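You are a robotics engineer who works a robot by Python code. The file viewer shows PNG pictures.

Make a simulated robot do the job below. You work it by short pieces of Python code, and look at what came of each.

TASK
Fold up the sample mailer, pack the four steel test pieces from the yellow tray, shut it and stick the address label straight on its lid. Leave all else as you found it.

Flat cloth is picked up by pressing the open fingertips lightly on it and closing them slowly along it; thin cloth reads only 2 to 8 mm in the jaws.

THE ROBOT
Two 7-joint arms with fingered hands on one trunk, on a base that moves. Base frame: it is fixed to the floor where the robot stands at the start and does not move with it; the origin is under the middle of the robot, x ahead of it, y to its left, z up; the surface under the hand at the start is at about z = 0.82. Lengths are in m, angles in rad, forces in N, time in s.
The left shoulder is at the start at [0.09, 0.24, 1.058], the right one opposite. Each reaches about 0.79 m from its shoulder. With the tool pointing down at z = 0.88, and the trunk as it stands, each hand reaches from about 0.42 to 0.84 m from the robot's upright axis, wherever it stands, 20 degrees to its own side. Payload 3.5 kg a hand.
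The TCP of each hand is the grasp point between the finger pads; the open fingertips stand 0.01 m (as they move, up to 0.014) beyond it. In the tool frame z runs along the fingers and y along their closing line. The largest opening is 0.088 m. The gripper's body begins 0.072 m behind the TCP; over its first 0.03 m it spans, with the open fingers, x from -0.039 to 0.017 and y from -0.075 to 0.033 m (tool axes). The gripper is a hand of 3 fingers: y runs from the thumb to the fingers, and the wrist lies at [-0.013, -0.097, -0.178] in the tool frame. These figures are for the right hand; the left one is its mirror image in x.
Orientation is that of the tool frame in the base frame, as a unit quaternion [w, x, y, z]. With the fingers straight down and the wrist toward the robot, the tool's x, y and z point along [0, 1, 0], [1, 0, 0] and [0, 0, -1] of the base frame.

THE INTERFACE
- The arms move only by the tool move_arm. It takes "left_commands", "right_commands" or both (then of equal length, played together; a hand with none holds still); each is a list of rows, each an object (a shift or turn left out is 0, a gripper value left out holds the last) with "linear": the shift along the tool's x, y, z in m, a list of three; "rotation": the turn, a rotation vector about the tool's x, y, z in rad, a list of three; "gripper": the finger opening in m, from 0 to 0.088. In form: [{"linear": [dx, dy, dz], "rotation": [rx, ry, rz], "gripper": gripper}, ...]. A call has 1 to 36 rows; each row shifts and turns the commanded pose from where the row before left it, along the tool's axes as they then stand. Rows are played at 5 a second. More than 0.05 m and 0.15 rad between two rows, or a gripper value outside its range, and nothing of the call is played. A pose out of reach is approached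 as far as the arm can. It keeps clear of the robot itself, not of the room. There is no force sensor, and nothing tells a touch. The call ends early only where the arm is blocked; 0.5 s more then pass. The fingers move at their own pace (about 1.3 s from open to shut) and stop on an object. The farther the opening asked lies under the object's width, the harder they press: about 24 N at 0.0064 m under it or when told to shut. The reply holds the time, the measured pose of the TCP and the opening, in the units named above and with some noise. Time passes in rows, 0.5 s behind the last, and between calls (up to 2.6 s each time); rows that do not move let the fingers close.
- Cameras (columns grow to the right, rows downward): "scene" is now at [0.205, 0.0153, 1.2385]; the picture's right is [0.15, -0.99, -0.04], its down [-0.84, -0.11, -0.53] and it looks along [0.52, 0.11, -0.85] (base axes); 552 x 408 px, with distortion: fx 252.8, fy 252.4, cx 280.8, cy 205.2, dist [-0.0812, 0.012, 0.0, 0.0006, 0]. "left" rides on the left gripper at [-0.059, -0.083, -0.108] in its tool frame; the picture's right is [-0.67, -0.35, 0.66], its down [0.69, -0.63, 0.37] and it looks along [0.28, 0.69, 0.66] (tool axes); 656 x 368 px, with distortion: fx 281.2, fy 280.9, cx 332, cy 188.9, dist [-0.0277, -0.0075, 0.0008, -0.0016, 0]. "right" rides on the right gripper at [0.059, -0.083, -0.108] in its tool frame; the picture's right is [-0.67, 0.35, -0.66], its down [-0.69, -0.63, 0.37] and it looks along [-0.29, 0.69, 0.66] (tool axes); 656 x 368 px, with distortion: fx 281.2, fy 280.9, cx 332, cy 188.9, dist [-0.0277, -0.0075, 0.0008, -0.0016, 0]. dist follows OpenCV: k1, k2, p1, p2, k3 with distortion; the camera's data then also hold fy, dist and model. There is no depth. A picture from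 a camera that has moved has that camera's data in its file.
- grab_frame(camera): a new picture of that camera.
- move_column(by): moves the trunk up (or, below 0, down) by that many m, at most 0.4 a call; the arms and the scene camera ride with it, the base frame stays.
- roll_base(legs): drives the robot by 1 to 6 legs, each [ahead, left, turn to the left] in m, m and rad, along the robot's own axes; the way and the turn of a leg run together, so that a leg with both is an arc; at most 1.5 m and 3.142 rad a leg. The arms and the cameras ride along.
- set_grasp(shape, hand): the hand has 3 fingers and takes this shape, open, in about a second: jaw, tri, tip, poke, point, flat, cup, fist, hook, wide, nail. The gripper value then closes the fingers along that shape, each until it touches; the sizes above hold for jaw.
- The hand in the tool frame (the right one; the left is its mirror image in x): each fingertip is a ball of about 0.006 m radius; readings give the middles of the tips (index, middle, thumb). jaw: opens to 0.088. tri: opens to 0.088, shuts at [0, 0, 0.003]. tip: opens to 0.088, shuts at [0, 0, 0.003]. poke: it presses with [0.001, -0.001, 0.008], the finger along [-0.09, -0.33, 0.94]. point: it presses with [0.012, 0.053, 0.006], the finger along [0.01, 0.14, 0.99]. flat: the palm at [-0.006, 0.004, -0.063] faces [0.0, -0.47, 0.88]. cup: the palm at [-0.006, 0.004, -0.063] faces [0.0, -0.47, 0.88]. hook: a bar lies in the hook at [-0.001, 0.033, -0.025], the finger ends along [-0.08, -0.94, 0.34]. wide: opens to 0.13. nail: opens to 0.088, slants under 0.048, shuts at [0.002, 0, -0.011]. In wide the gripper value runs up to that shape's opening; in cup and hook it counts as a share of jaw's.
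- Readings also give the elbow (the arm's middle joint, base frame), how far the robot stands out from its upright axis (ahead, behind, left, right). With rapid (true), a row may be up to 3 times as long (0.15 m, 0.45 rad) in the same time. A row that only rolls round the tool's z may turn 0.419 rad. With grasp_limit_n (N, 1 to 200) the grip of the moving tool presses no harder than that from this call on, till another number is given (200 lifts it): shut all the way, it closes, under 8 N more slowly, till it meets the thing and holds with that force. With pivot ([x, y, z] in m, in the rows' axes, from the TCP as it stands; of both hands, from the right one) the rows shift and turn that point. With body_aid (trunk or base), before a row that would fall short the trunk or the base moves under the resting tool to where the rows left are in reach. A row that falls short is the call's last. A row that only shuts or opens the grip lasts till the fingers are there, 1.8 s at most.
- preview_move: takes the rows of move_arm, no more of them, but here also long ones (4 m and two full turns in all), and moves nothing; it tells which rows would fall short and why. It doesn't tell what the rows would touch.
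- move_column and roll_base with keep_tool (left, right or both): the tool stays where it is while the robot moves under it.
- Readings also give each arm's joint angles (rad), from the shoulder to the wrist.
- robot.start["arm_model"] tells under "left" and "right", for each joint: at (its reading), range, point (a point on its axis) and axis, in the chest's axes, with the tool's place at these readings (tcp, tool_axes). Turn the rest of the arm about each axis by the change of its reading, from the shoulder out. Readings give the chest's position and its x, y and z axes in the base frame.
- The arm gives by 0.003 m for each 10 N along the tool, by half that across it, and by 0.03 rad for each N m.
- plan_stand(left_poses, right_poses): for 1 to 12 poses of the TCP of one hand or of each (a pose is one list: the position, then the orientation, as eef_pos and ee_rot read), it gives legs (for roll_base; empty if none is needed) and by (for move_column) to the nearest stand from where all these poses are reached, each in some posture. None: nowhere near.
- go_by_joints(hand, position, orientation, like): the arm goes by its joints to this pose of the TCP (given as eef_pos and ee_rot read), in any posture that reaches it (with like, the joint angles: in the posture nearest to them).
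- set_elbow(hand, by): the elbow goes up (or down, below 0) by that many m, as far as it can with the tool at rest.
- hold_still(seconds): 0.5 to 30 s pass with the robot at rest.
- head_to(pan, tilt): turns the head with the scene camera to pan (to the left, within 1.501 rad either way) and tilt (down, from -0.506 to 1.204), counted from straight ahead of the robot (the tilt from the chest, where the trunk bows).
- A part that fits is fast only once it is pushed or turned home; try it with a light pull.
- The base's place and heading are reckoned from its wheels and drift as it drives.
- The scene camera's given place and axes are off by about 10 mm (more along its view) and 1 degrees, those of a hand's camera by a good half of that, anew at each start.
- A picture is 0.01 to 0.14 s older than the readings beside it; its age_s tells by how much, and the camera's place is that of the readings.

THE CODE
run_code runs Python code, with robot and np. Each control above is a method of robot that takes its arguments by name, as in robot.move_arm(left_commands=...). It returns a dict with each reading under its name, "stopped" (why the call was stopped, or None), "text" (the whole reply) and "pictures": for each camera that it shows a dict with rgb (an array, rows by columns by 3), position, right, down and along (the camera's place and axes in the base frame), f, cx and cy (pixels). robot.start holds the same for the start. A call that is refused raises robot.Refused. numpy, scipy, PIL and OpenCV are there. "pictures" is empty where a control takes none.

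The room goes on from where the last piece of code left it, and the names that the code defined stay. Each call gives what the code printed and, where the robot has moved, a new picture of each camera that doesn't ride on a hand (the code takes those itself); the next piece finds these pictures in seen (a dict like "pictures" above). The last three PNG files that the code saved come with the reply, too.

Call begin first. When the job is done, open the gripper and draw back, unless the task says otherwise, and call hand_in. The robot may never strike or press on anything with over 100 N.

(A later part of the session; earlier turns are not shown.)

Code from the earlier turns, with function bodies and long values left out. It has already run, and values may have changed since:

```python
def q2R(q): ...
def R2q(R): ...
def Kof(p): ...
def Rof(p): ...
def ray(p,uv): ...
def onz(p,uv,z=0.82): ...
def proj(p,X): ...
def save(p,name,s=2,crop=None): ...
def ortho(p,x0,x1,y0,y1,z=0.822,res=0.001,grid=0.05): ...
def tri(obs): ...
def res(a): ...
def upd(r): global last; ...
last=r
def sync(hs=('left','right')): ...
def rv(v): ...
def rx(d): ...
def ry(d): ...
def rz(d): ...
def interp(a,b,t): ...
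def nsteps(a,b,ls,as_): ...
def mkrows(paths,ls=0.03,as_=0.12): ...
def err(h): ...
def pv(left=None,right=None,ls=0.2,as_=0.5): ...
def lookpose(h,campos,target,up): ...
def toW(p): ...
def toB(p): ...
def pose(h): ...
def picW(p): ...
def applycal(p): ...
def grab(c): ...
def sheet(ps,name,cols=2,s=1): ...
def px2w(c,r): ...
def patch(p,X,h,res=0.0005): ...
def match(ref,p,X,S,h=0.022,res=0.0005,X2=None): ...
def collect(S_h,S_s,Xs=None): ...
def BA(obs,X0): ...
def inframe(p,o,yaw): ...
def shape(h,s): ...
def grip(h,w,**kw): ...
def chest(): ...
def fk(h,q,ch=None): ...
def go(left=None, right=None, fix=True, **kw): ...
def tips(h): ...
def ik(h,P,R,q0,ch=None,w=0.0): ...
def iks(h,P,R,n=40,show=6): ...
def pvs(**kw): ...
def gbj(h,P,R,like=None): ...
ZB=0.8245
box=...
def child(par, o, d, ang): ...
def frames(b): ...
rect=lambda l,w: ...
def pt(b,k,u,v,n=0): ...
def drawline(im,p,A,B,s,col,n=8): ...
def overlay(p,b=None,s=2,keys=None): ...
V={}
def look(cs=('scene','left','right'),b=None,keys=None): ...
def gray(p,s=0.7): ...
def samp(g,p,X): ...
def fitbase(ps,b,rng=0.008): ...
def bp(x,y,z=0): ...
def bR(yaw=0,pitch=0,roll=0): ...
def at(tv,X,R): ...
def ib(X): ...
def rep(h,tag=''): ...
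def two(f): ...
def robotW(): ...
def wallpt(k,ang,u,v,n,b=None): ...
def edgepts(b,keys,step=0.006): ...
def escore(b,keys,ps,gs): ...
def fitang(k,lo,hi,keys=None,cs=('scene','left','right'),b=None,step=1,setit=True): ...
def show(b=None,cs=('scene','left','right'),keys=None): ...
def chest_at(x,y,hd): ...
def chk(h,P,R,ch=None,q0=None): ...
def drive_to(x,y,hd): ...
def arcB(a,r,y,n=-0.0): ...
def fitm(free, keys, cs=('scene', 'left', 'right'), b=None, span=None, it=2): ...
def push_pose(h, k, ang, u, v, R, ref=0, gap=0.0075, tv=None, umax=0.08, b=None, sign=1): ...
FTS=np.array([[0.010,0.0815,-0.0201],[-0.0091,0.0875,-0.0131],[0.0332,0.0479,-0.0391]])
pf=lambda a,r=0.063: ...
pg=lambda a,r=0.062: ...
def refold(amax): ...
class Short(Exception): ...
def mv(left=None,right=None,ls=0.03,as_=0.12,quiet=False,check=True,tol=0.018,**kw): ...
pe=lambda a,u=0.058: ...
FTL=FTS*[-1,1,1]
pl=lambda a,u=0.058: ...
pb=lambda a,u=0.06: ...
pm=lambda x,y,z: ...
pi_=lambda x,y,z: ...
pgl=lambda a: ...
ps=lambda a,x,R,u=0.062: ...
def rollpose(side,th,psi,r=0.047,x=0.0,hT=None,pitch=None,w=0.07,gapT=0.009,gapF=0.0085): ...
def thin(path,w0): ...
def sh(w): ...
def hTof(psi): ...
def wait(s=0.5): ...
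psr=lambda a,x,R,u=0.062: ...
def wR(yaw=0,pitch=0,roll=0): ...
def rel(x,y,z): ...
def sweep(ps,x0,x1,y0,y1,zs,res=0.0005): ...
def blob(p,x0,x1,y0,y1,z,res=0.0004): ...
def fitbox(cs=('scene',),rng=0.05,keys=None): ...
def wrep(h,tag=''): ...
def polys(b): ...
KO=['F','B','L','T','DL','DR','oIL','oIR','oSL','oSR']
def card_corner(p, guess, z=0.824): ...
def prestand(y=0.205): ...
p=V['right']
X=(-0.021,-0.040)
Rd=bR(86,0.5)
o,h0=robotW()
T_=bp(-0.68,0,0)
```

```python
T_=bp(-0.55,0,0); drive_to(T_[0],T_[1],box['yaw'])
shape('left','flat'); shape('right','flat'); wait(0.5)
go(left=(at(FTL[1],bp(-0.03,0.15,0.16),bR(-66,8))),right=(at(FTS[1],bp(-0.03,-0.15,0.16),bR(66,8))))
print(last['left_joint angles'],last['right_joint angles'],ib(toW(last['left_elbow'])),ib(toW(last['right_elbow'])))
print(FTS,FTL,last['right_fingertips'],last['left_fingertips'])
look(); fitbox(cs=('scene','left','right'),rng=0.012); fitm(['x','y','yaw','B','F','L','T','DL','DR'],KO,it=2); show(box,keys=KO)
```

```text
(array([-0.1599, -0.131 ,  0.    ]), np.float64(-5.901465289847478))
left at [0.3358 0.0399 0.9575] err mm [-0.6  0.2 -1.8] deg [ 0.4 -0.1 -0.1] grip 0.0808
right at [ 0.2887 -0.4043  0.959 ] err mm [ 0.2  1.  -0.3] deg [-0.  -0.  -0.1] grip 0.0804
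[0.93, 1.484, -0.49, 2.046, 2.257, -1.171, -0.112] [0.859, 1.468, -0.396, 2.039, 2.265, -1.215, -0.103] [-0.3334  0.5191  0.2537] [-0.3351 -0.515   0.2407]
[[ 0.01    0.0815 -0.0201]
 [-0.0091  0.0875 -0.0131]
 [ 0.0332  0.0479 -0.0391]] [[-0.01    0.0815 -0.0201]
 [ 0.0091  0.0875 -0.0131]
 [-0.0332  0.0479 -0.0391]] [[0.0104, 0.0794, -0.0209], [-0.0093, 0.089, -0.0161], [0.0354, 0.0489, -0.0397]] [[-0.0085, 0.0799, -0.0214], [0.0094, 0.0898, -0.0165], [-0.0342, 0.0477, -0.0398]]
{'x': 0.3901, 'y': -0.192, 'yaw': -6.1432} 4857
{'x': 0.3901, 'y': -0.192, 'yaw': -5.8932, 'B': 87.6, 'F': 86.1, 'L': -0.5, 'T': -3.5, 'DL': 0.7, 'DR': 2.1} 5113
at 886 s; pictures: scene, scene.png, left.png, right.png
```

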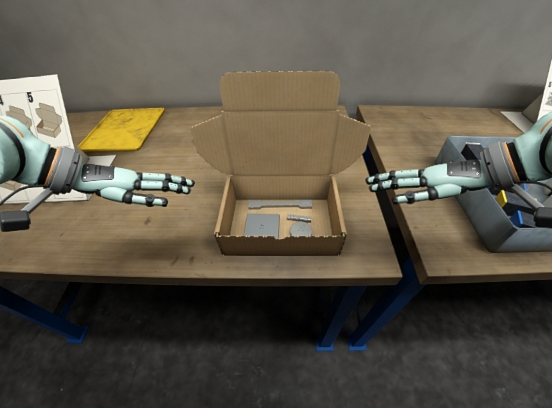

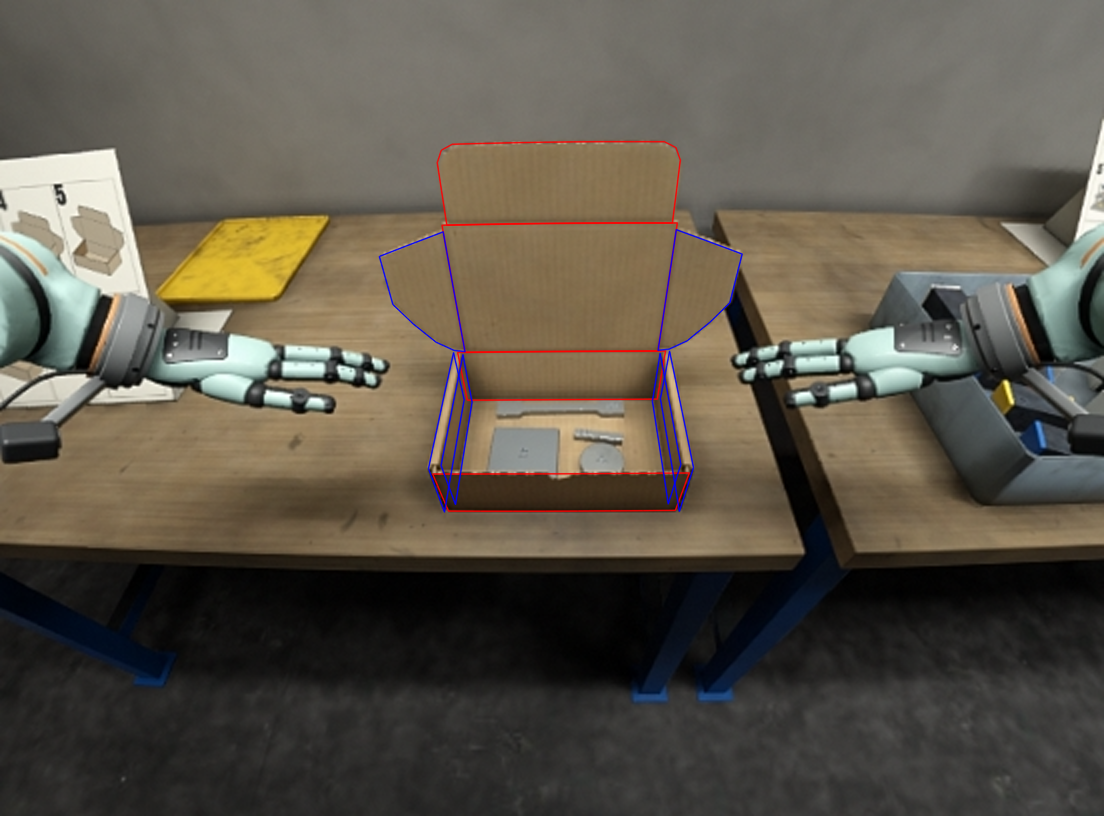

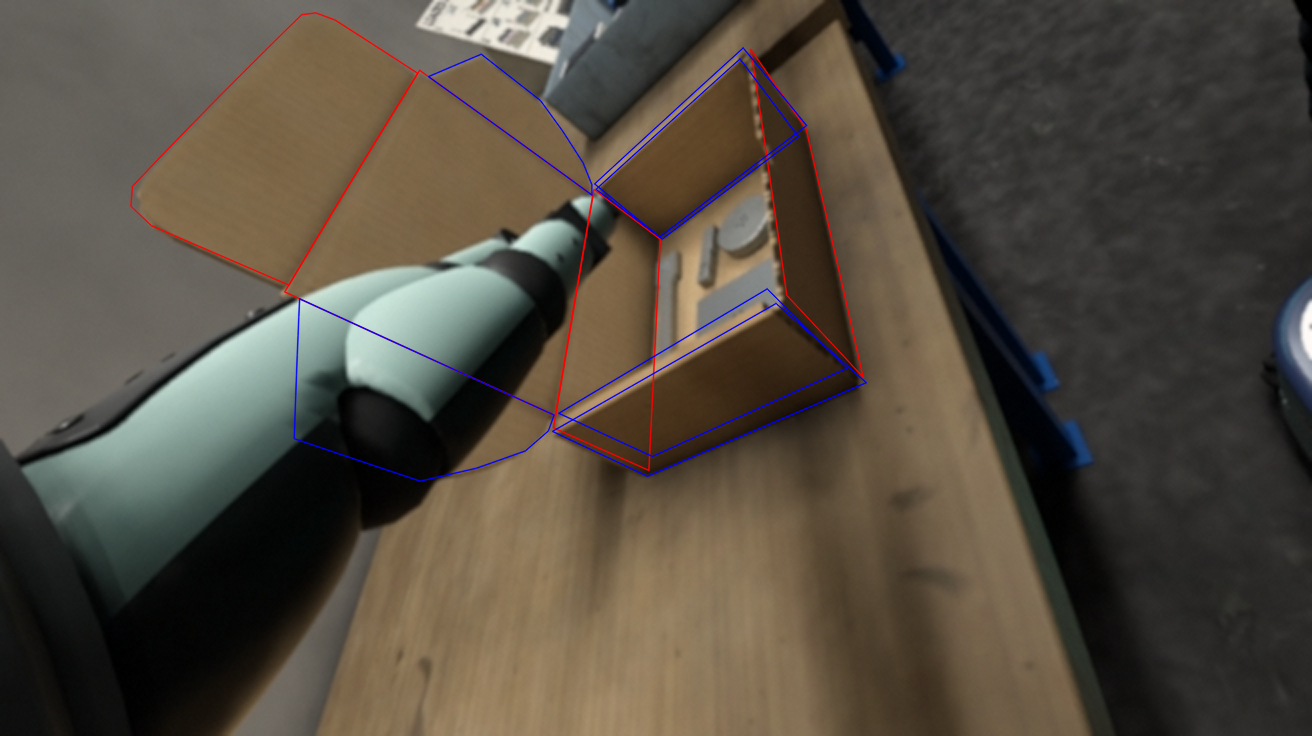

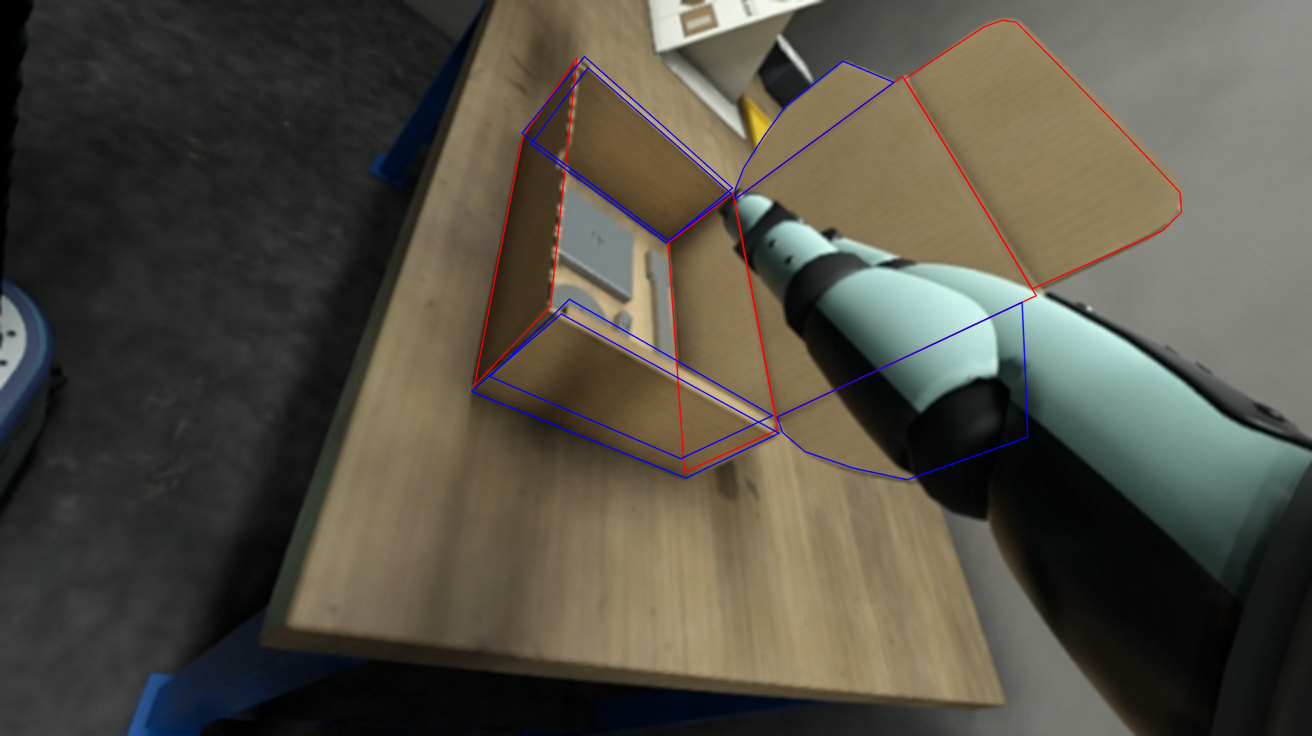

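```python
FTS=np.array([[0.0102,0.080,-0.0207],[-0.0093,0.089,-0.0155],[0.035,0.0485,-0.0395]]); FTL=FTS*[-1,1,1]
box['T']=0; box['DL']=0; box['DR']=0
nom=dict(box,B=88.5,L=0)
supL=lambda s,y=0.02,n=0.0062:at(FTL[1],pt(nom,'L',s,y,n),bR(-45,33))
Rt=bR(80,8)
pT=lambda a,u=0.048:push_pose('right','T',a,u,-0.090,Rt,ref=0,gap=0.0085,tv=FTS,b=nom,umax=0.075)
for a in (0,30,60,90,100):
    P,R=pT(a); print(a,np.round(ib(P+FTS@R.T)*1000).tolist())
pre=[at(FTS[0],bp(0.0,-0.16,0.285),Rt),at(FTS[0],bp(0.118,-0.135,0.28),Rt),at(FTS[0],bp(0.115,-0.09,0.275),Rt)]
print(pvs(right=pre+[pT(a) for a in (0,30,60,100)])); print(pvs(left=[supL(0.136,n=0.05),supL(0.136),supL(0.10)]))
```

```text
0 [[124.0, -90.0, 271.0], [145.0, -84.0, 267.0], [93.0, -119.0, 285.0]]
30 [[85.0, -90.0, 280.0], [106.0, -84.0, 276.0], [55.0, -119.0, 294.0]]
60 [[47.0, -90.0, 257.0], [68.0, -84.0, 253.0], [17.0, -119.0, 271.0]]
90 [[36.0, -90.0, 237.0], [57.0, -84.0, 233.0], [5.0, -119.0, 252.0]]
100 [[34.0, -90.0, 232.0], [55.0, -84.0, 229.0], [3.0, -119.0, 247.0]]
every row is in reach
every row is in reach
at 886 s; pictures: scene
```

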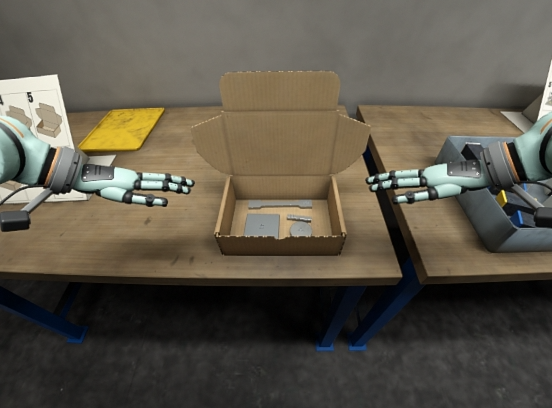

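```python
pT=lambda a,u=0.048:push_pose('right','T',a,u,-0.090,Rt,ref=0,gap=0.0085,tv=FTS[:2],b=nom,umax=0.075)
pre=[at(FTS[0],bp(0.0,-0.16,0.285),Rt),at(FTS[0],bp(0.108,-0.14,0.28),Rt),at(FTS[0],bp(0.108,-0.09,0.275),Rt)]
go(left=[supL(0.136,y=0.05,n=0.06),supL(0.136,n=0.012)]); mv(left=supL(0.136),ls=0.004,quiet=True); rep('left')
go(right=pre); rep('right')
mv(right=[pT(a) for a in (-5,0,8,16,24,32,40,46)],ls=0.006,quiet=True); rep('right'); rep('left')
look(); box['T']=46; fitm(['B','L','T'],KO,span={'T':14,'L':10,'B':8}); show(box,keys=KO)
```

```text
left at [ 0.4134 -0.1345  0.9742] err mm [-0.5 -0.6  0.1] deg [0.4 0.2 0. ] grip 0.0808
 left err [-0.  -1.1 -0.1] [0.2 0.1 0. ] tips(box mm) [[56.9, 13.7, 210.5], [77.3, 18.6, 211.7], [12.5, 21.7, 208.5]] w 0.0808
right at [ 0.4769 -0.3705  1.0673] err mm [-0.3 -1.7 -0.6] deg [-0.1  0.  -0. ] grip 0.0804
 right err [-0.3 -1.7 -0.6] [-0.1  0.  -0. ] tips(box mm) [[107.6, -92.2, 274.4], [128.8, -85.6, 271.0], [79.6, -121.7, 289.0]] w 0.0804
 right err [-0.9 -1.6  1.6] [ 0.3  0.1 -0.6] tips(box mm) [[56.4, -89.1, 269.2], [76.8, -86.0, 263.1], [27.3, -121.7, 281.0]] w 0.0
 left err [-0.   0.1  1.5] [-0.1 -0.6 -0.1] tips(box mm) [[55.8, 15.1, 212.7], [76.6, 21.2, 211.7], [11.5, 23.2, 210.1]] w 0.0808
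{'B': 97.4, 'L': 6.5, 'T': 50.2} 3159
at 896 s; pictures: scene, scene.png, left.png, right.png
```

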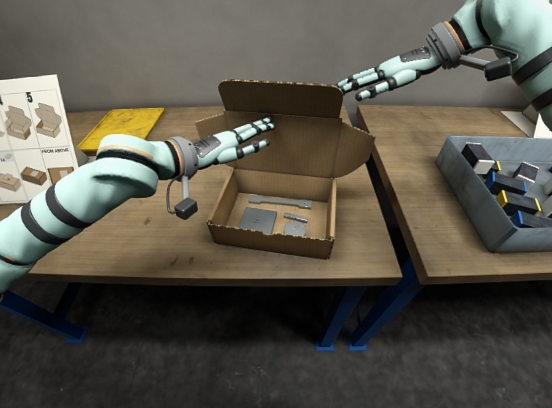

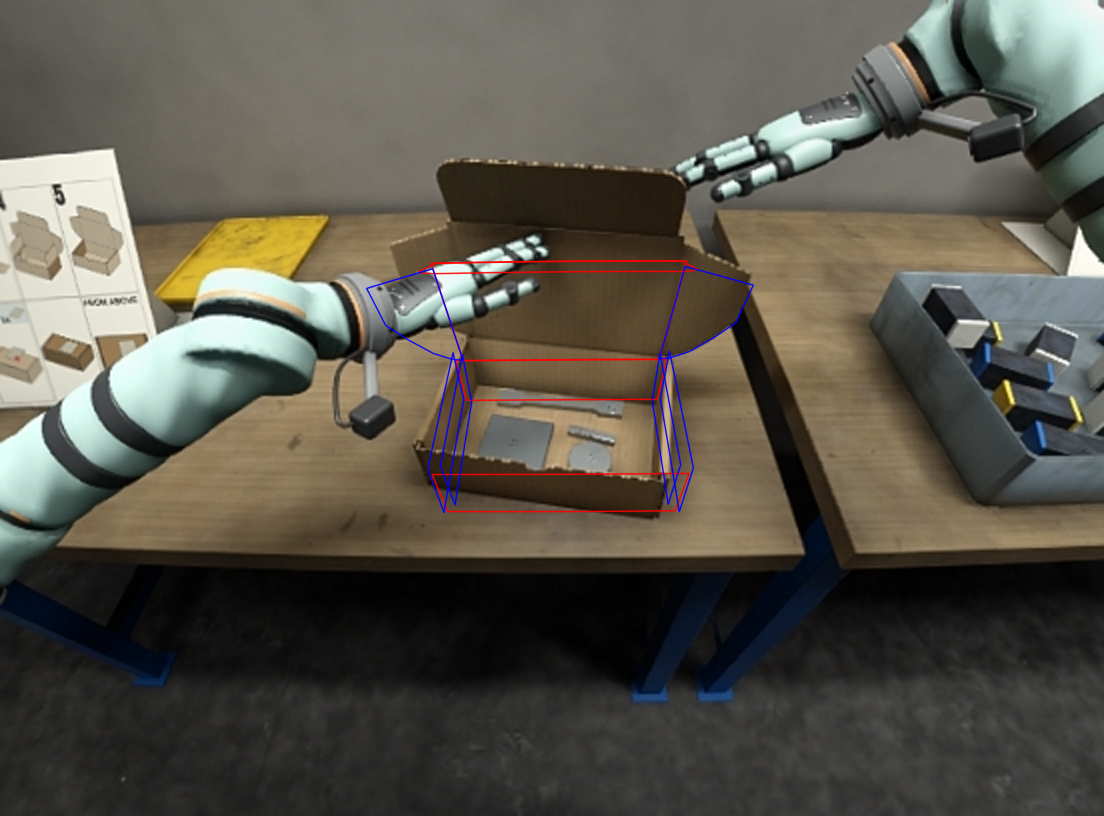

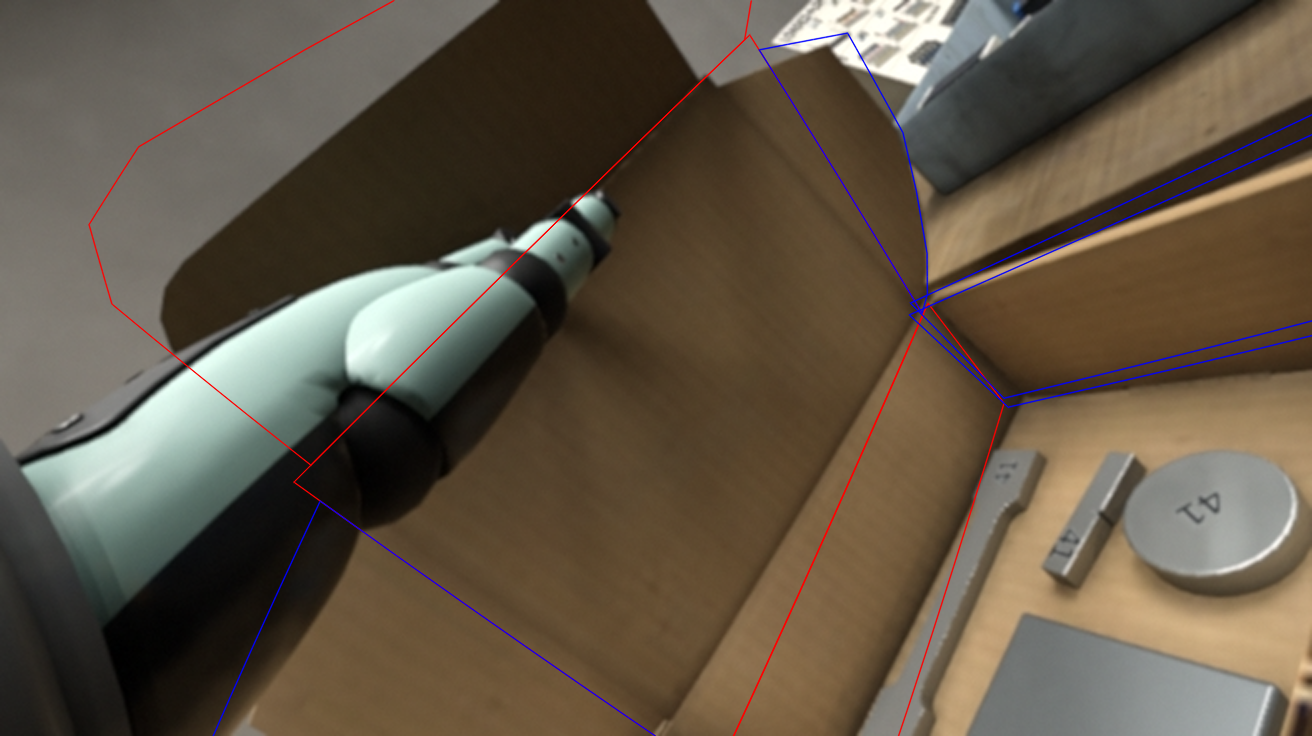

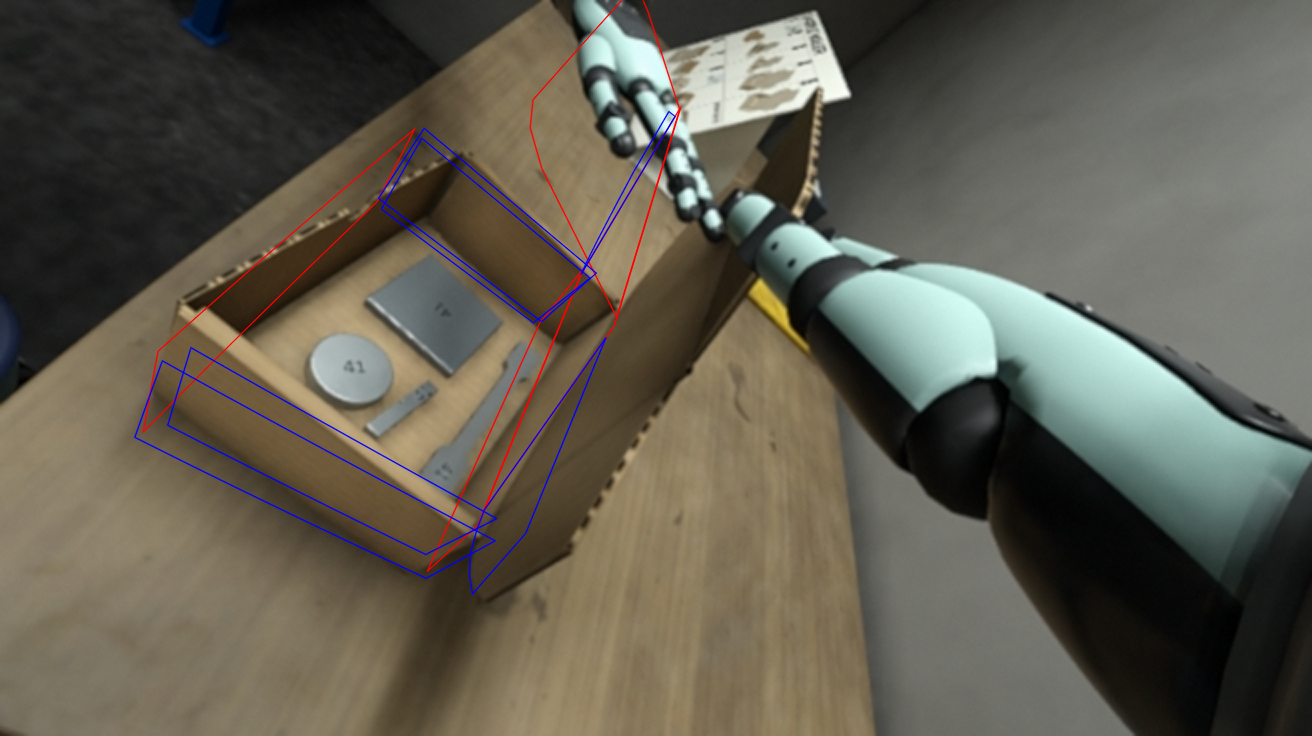

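```python
box.update(B=87,L=0,T=25); b0=dict(box)
mv(right=[at(FTS[0],bp(0.085,-0.09,0.275),Rt),at(FTS[0],bp(0.11,-0.10,0.278),Rt),at(FTS[0],bp(0.10,-0.16,0.285),Rt)],ls=0.008,quiet=True)
mv(left=[supL(0.136,n=0.05)],ls=0.008,quiet=True)
look()
def fitbox2(cs=('scene','left','right'),keys=('F','oIL','oIR','oSL','oSR','B'),yaws=np.arange(-14,14.1,2),rng=0.024):
    ps=[V[c] for c in cs]; gs=[gray(p,1.3) for p in ps]; best=(-1,)
    for a in yaws:
        for dx in np.arange(-rng,rng+1e-6,0.004):
            for dy in np.arange(-rng,rng+1e-6,0.004):
                s=escore(dict(box,x=box['x']+dx,y=box['y']+dy,yaw=box['yaw']+a),keys,ps,gs)
                if s>best[0]: best=(s,dx,dy,a)
    box['x']+=best[1]; box['y']+=best[2]; box['yaw']+=best[3]
    fitm(['x','y','yaw'],keys,cs=cs,it=3)
fitbox2(yaws=np.arange(-16,-3,2)); box['T']=5; fitm(['B','L','T','x','y','yaw'],KO,span={'T':20,'L':8,'B':8},it=3); show(box,keys=KO)
```

```text
{'x': 0.3995, 'y': -0.1847, 'yaw': -15.6432} 3071
{'B': 86.3, 'L': 0.0, 'T': 4.3, 'x': 0.3995, 'y': -0.1847, 'yaw': -15.8932} 4662
at 902 s; pictures: scene, scene.png, left.png, right.png
```

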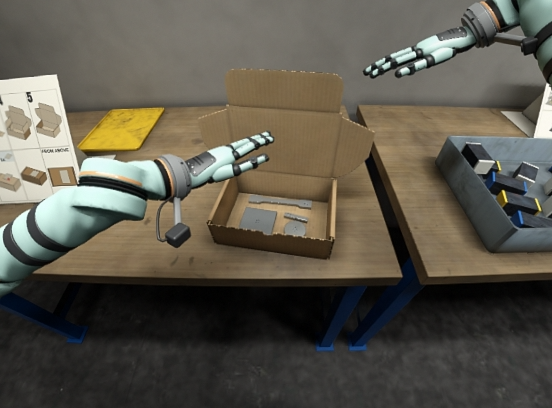

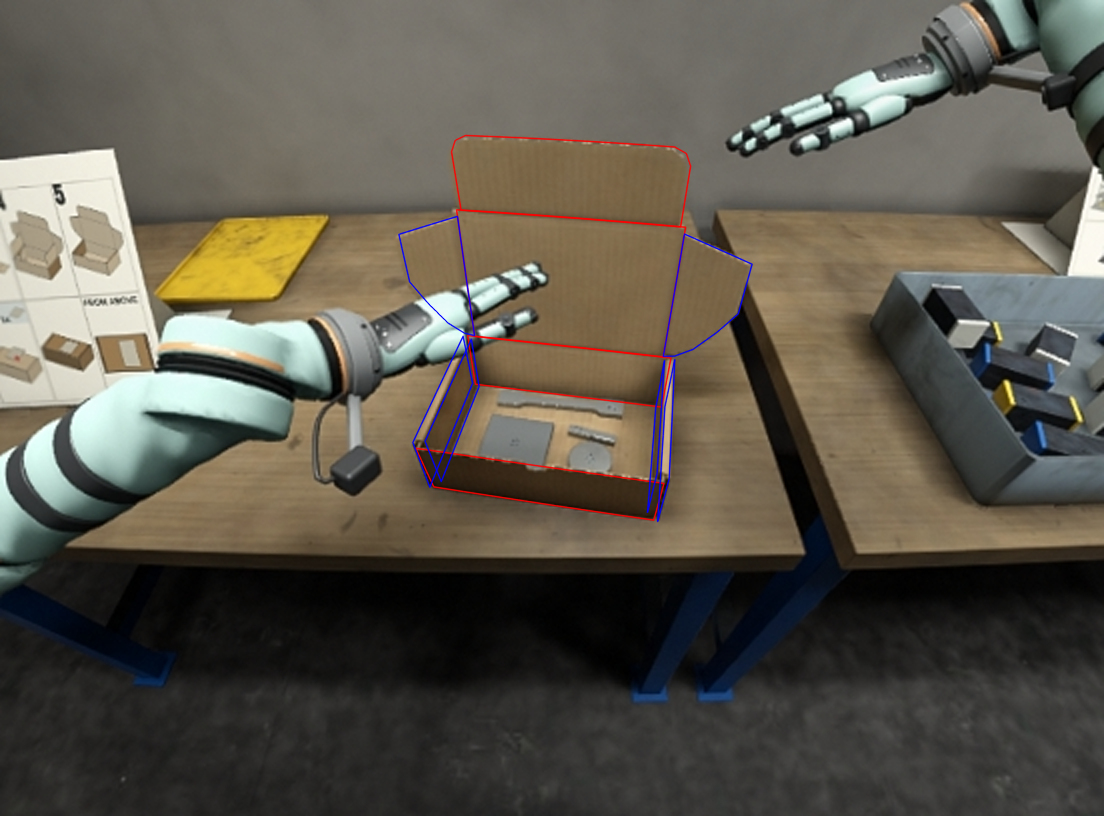

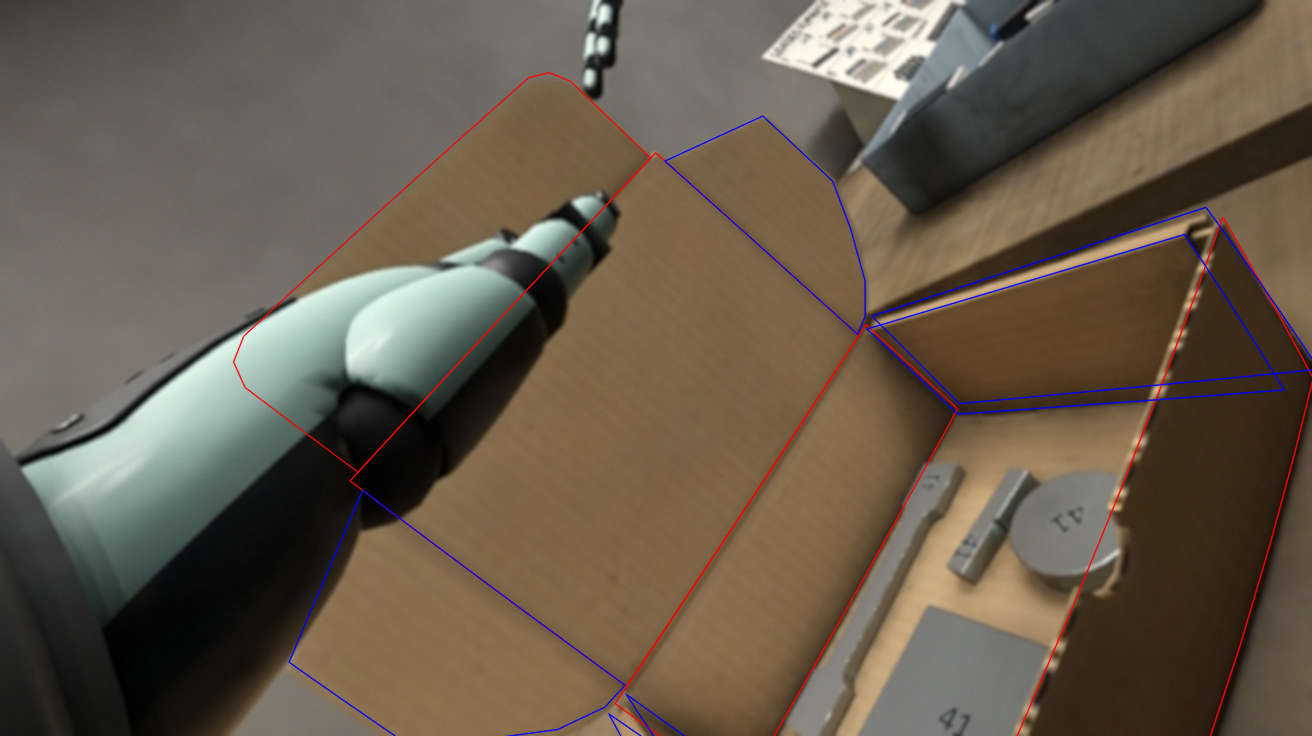

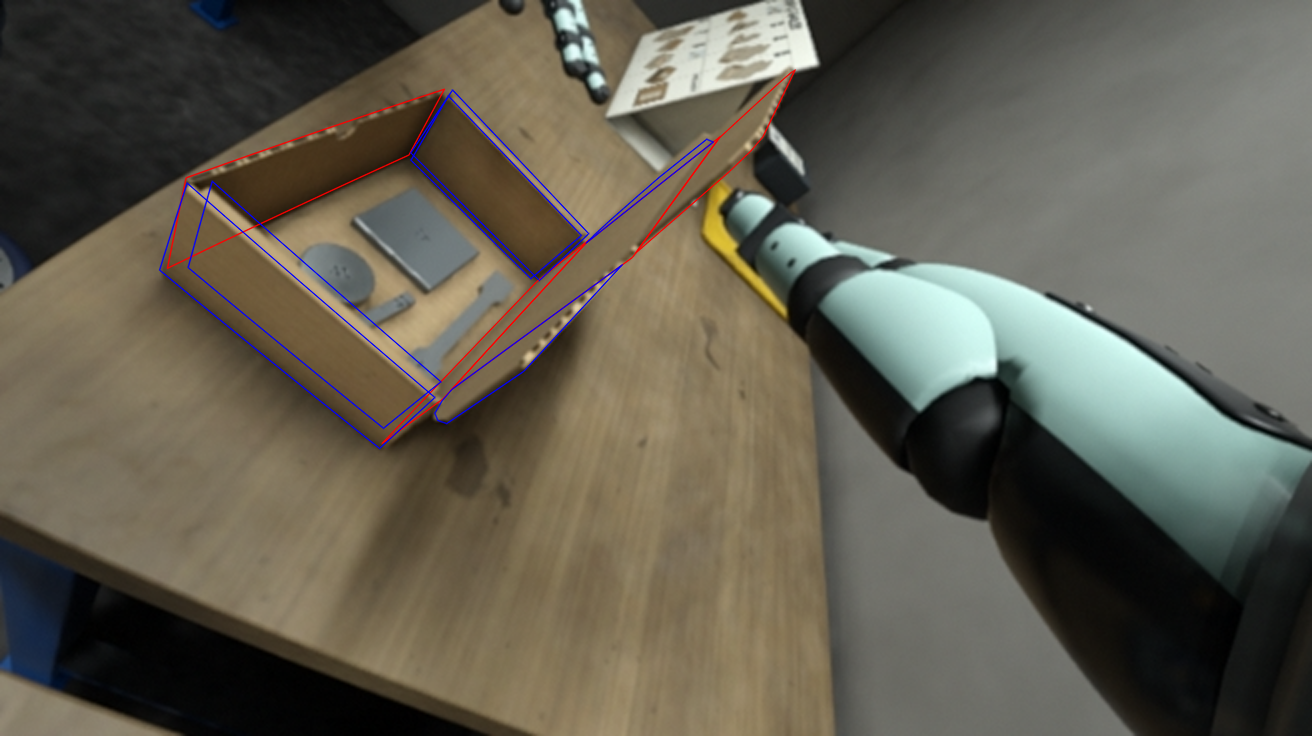

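```python
nom=dict(box,B=87.5,L=0)
supL=lambda s,y=-0.07,n=0.0062:at(FTL[1],pt(nom,'L',s,y,n),bR(-42,33))
Rt=bR(82,8)
go(left=[supL(0.136,n=0.05),supL(0.136,n=0.012)]); mv(left=supL(0.136),ls=0.004,quiet=True); rep('left')
go(right=[at(FTS[0],bp(0.112,-0.135,0.28),Rt),at(FTS[0],bp(0.108,-0.088,0.275),Rt)]); rep('right')
pT=lambda a,u=0.05:push_pose('right','T',a,u,-0.087,Rt,ref=0,gap=0.0085,tv=FTS[:2],b=nom,umax=0.075)
mv(right=[pT(a) for a in (-3,4,12,20,28,36,44,52)],ls=0.006,quiet=True); rep('right'); rep('left')
look(); box['T']=50; fitm(['x','y','yaw'],['F','oIL','oIR','oSL','oSR'],span={'x':10,'y':10,'yaw':12}); fitm(['T','B','L'],KO,span={'T':14,'L':8,'B':8}); show(box,keys=KO)
```

```text
left at [ 0.4081 -0.2208  0.9734] err mm [-1.1  0.5 -0.7] deg [ 0.1 -0.2 -0.2] grip 0.0808
 left err [-2.4 -0.6 -0.2] [-0.  -0.3 -0.1] tips(box mm) [[58.0, -77.3, 210.8], [77.9, -71.4, 208.1], [13.3, -71.6, 208.5]] w 0.0808
right at [ 0.4567 -0.3719  1.0683] err mm [-1.   1.   0.4] deg [-0.  -0.2 -0.1] grip 0.0
 right err [-1.   1.   0.4] [-0.  -0.2 -0.1] tips(box mm) [[106.7, -87.0, 275.5], [127.4, -80.7, 272.3], [79.4, -118.4, 290.0]] w 0.0
 right err [ 1.  -0.4  1.1] [ 0.7 -0.3 -0.9] tips(box mm) [[58.4, -85.5, 266.8], [77.8, -81.0, 261.9], [29.3, -118.3, 279.3]] w 0.0
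 left err [-3.9 -0.4 -1. ] [ 0.  -0.6 -0.9] tips(box mm) [[55.6, -78.2, 210.1], [74.0, -73.8, 210.3], [11.0, -71.8, 207.5]] w 0.0808
{'x': 0.3995, 'y': -0.1847, 'yaw': -15.6432} 2022
{'T': 42.3, 'B': 88.4, 'L': 0.0} 4589
at 911 s; pictures: scene, scene.png, left.png, right.png
```

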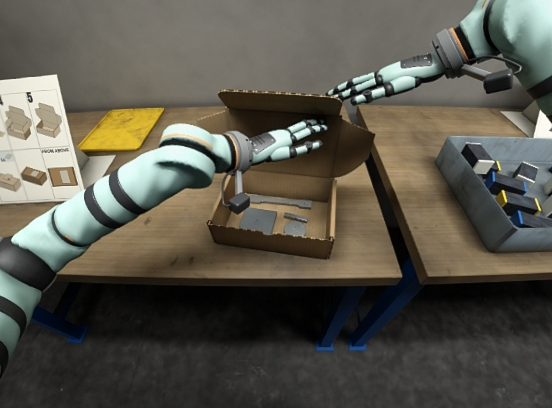

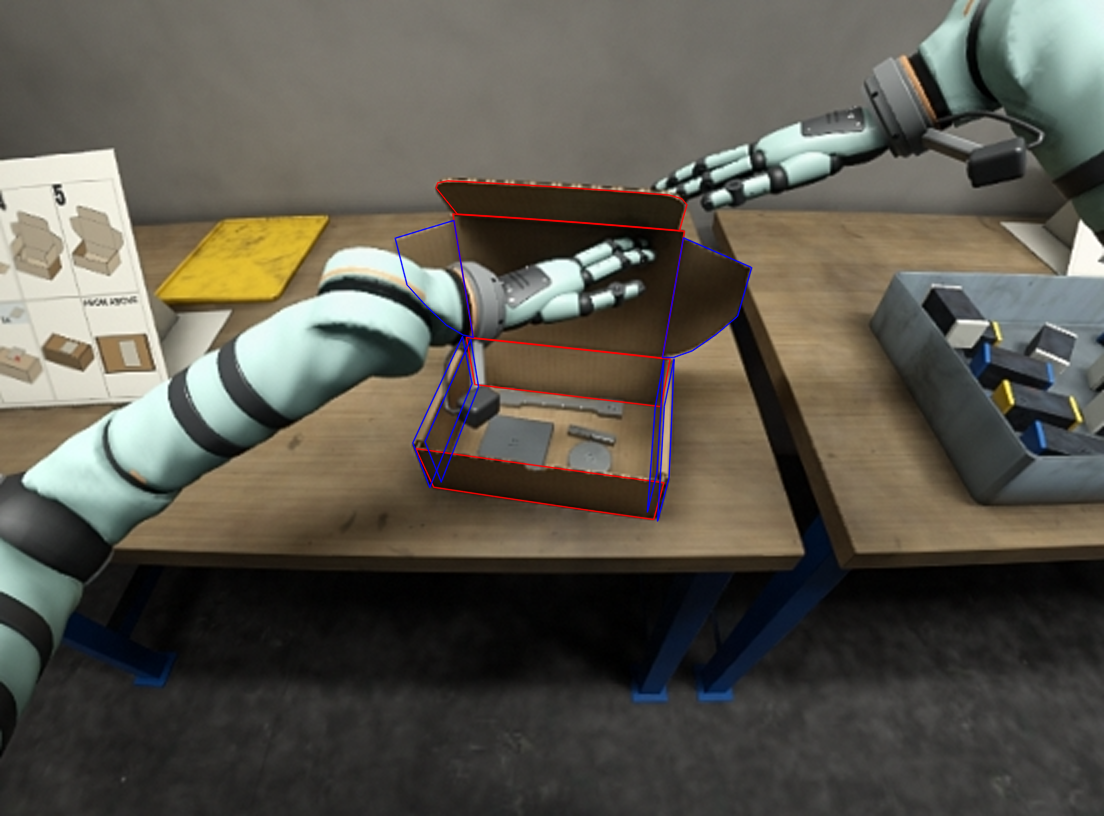

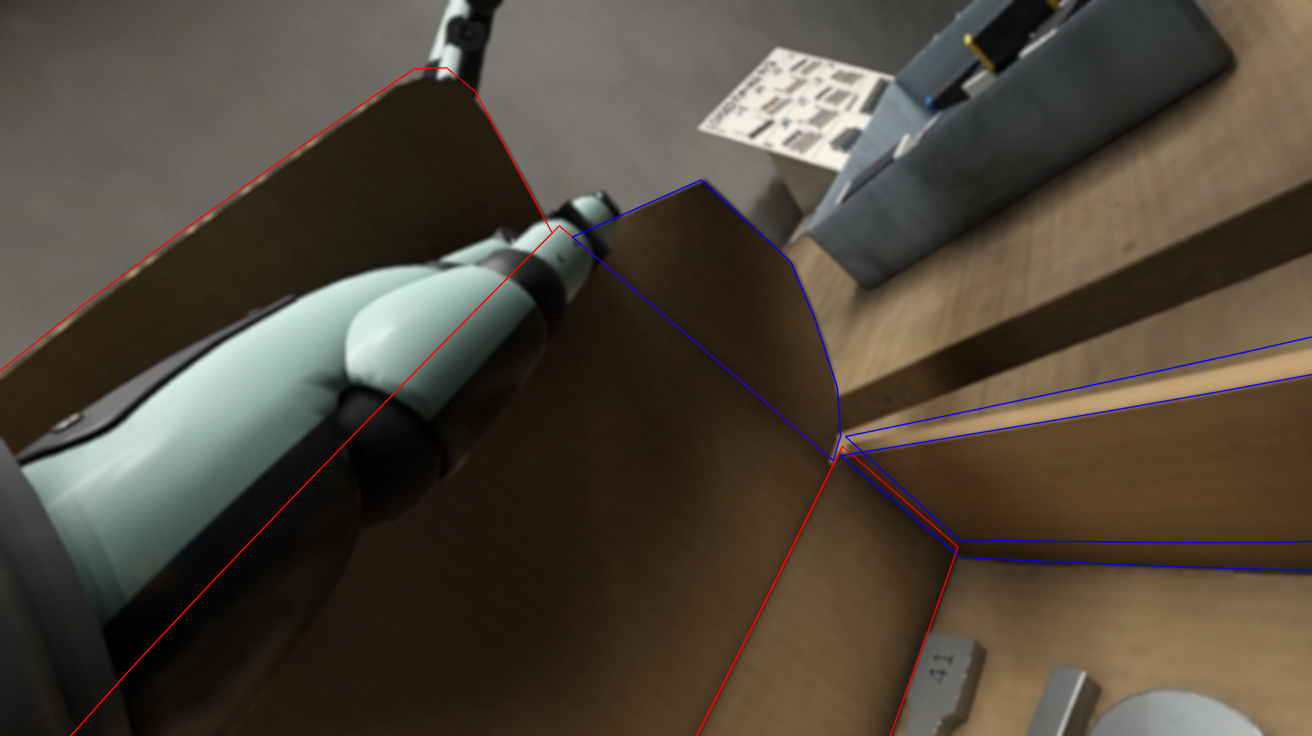

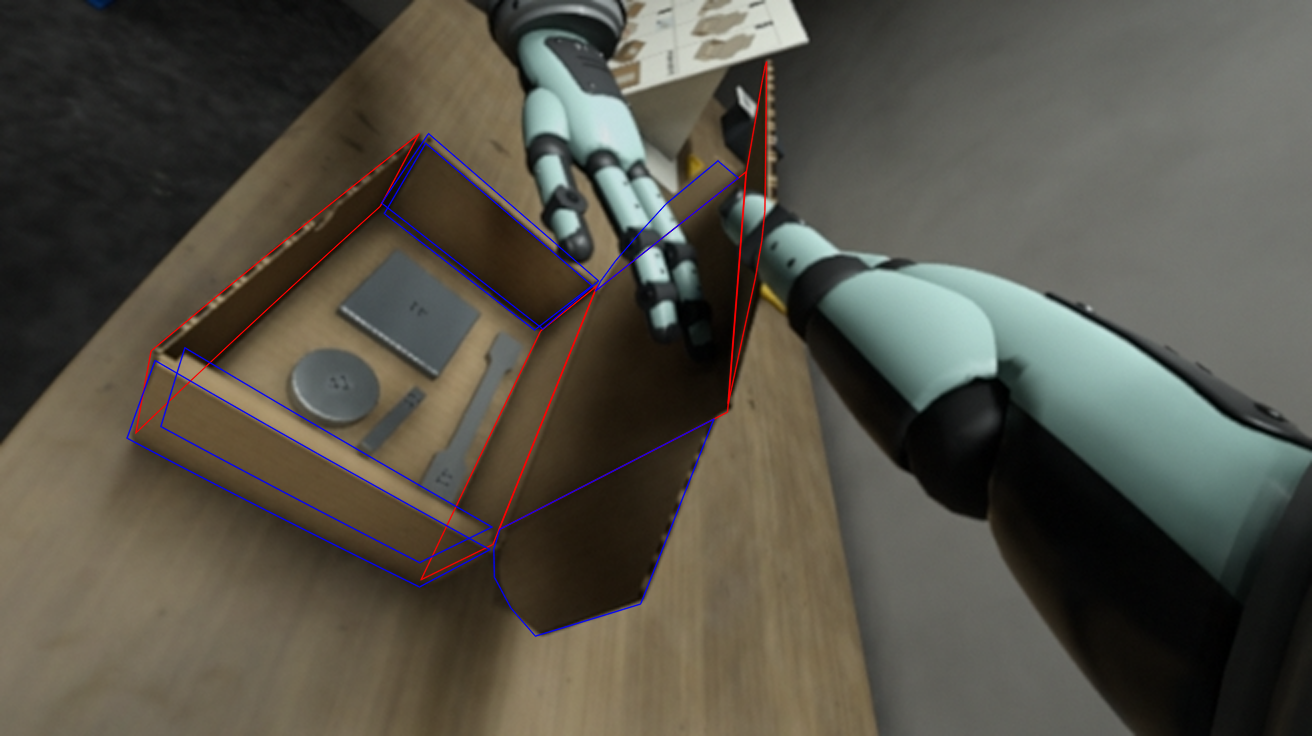

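```python
mv(right=[pT(a) for a in (60,68,76,84,92,100,107)],left=[supL(s) for s in (0.136,0.134,0.127,0.118,0.11,0.104,0.10)],ls=0.006,quiet=True); rep('right'); rep('left')
look(); box['T']=98; fitm(['x','y','yaw'],['F','oIL','oIR','oSL','oSR'],span={'x':10,'y':10,'yaw':12}); fitm(['T','B','L'],KO,span={'T':18,'L':8,'B':8}); show(box,keys=KO)
```

```text
right err [-1.8  0.4  2.6] [ 0.8 -0.4 -0.7] tips(box mm) [[31.6, -87.0, 232.3], [54.9, -80.7, 231.7], [5.2, -118.6, 246.2]] w 0.0
 left err [-4.2 -0.3  2.1] [-0.3 -0.9 -0.8] tips(box mm) [[53.1, -78.1, 177.6], [72.7, -70.2, 172.2], [8.5, -71.8, 174.7]] w 0.0808
{'x': 0.4009, 'y': -0.1868, 'yaw': -15.3932} 2086
{'T': 89.6, 'B': 89.1, 'L': -0.7} 4697
at 914 s; pictures: scene, scene.png, left.png, right.png
```

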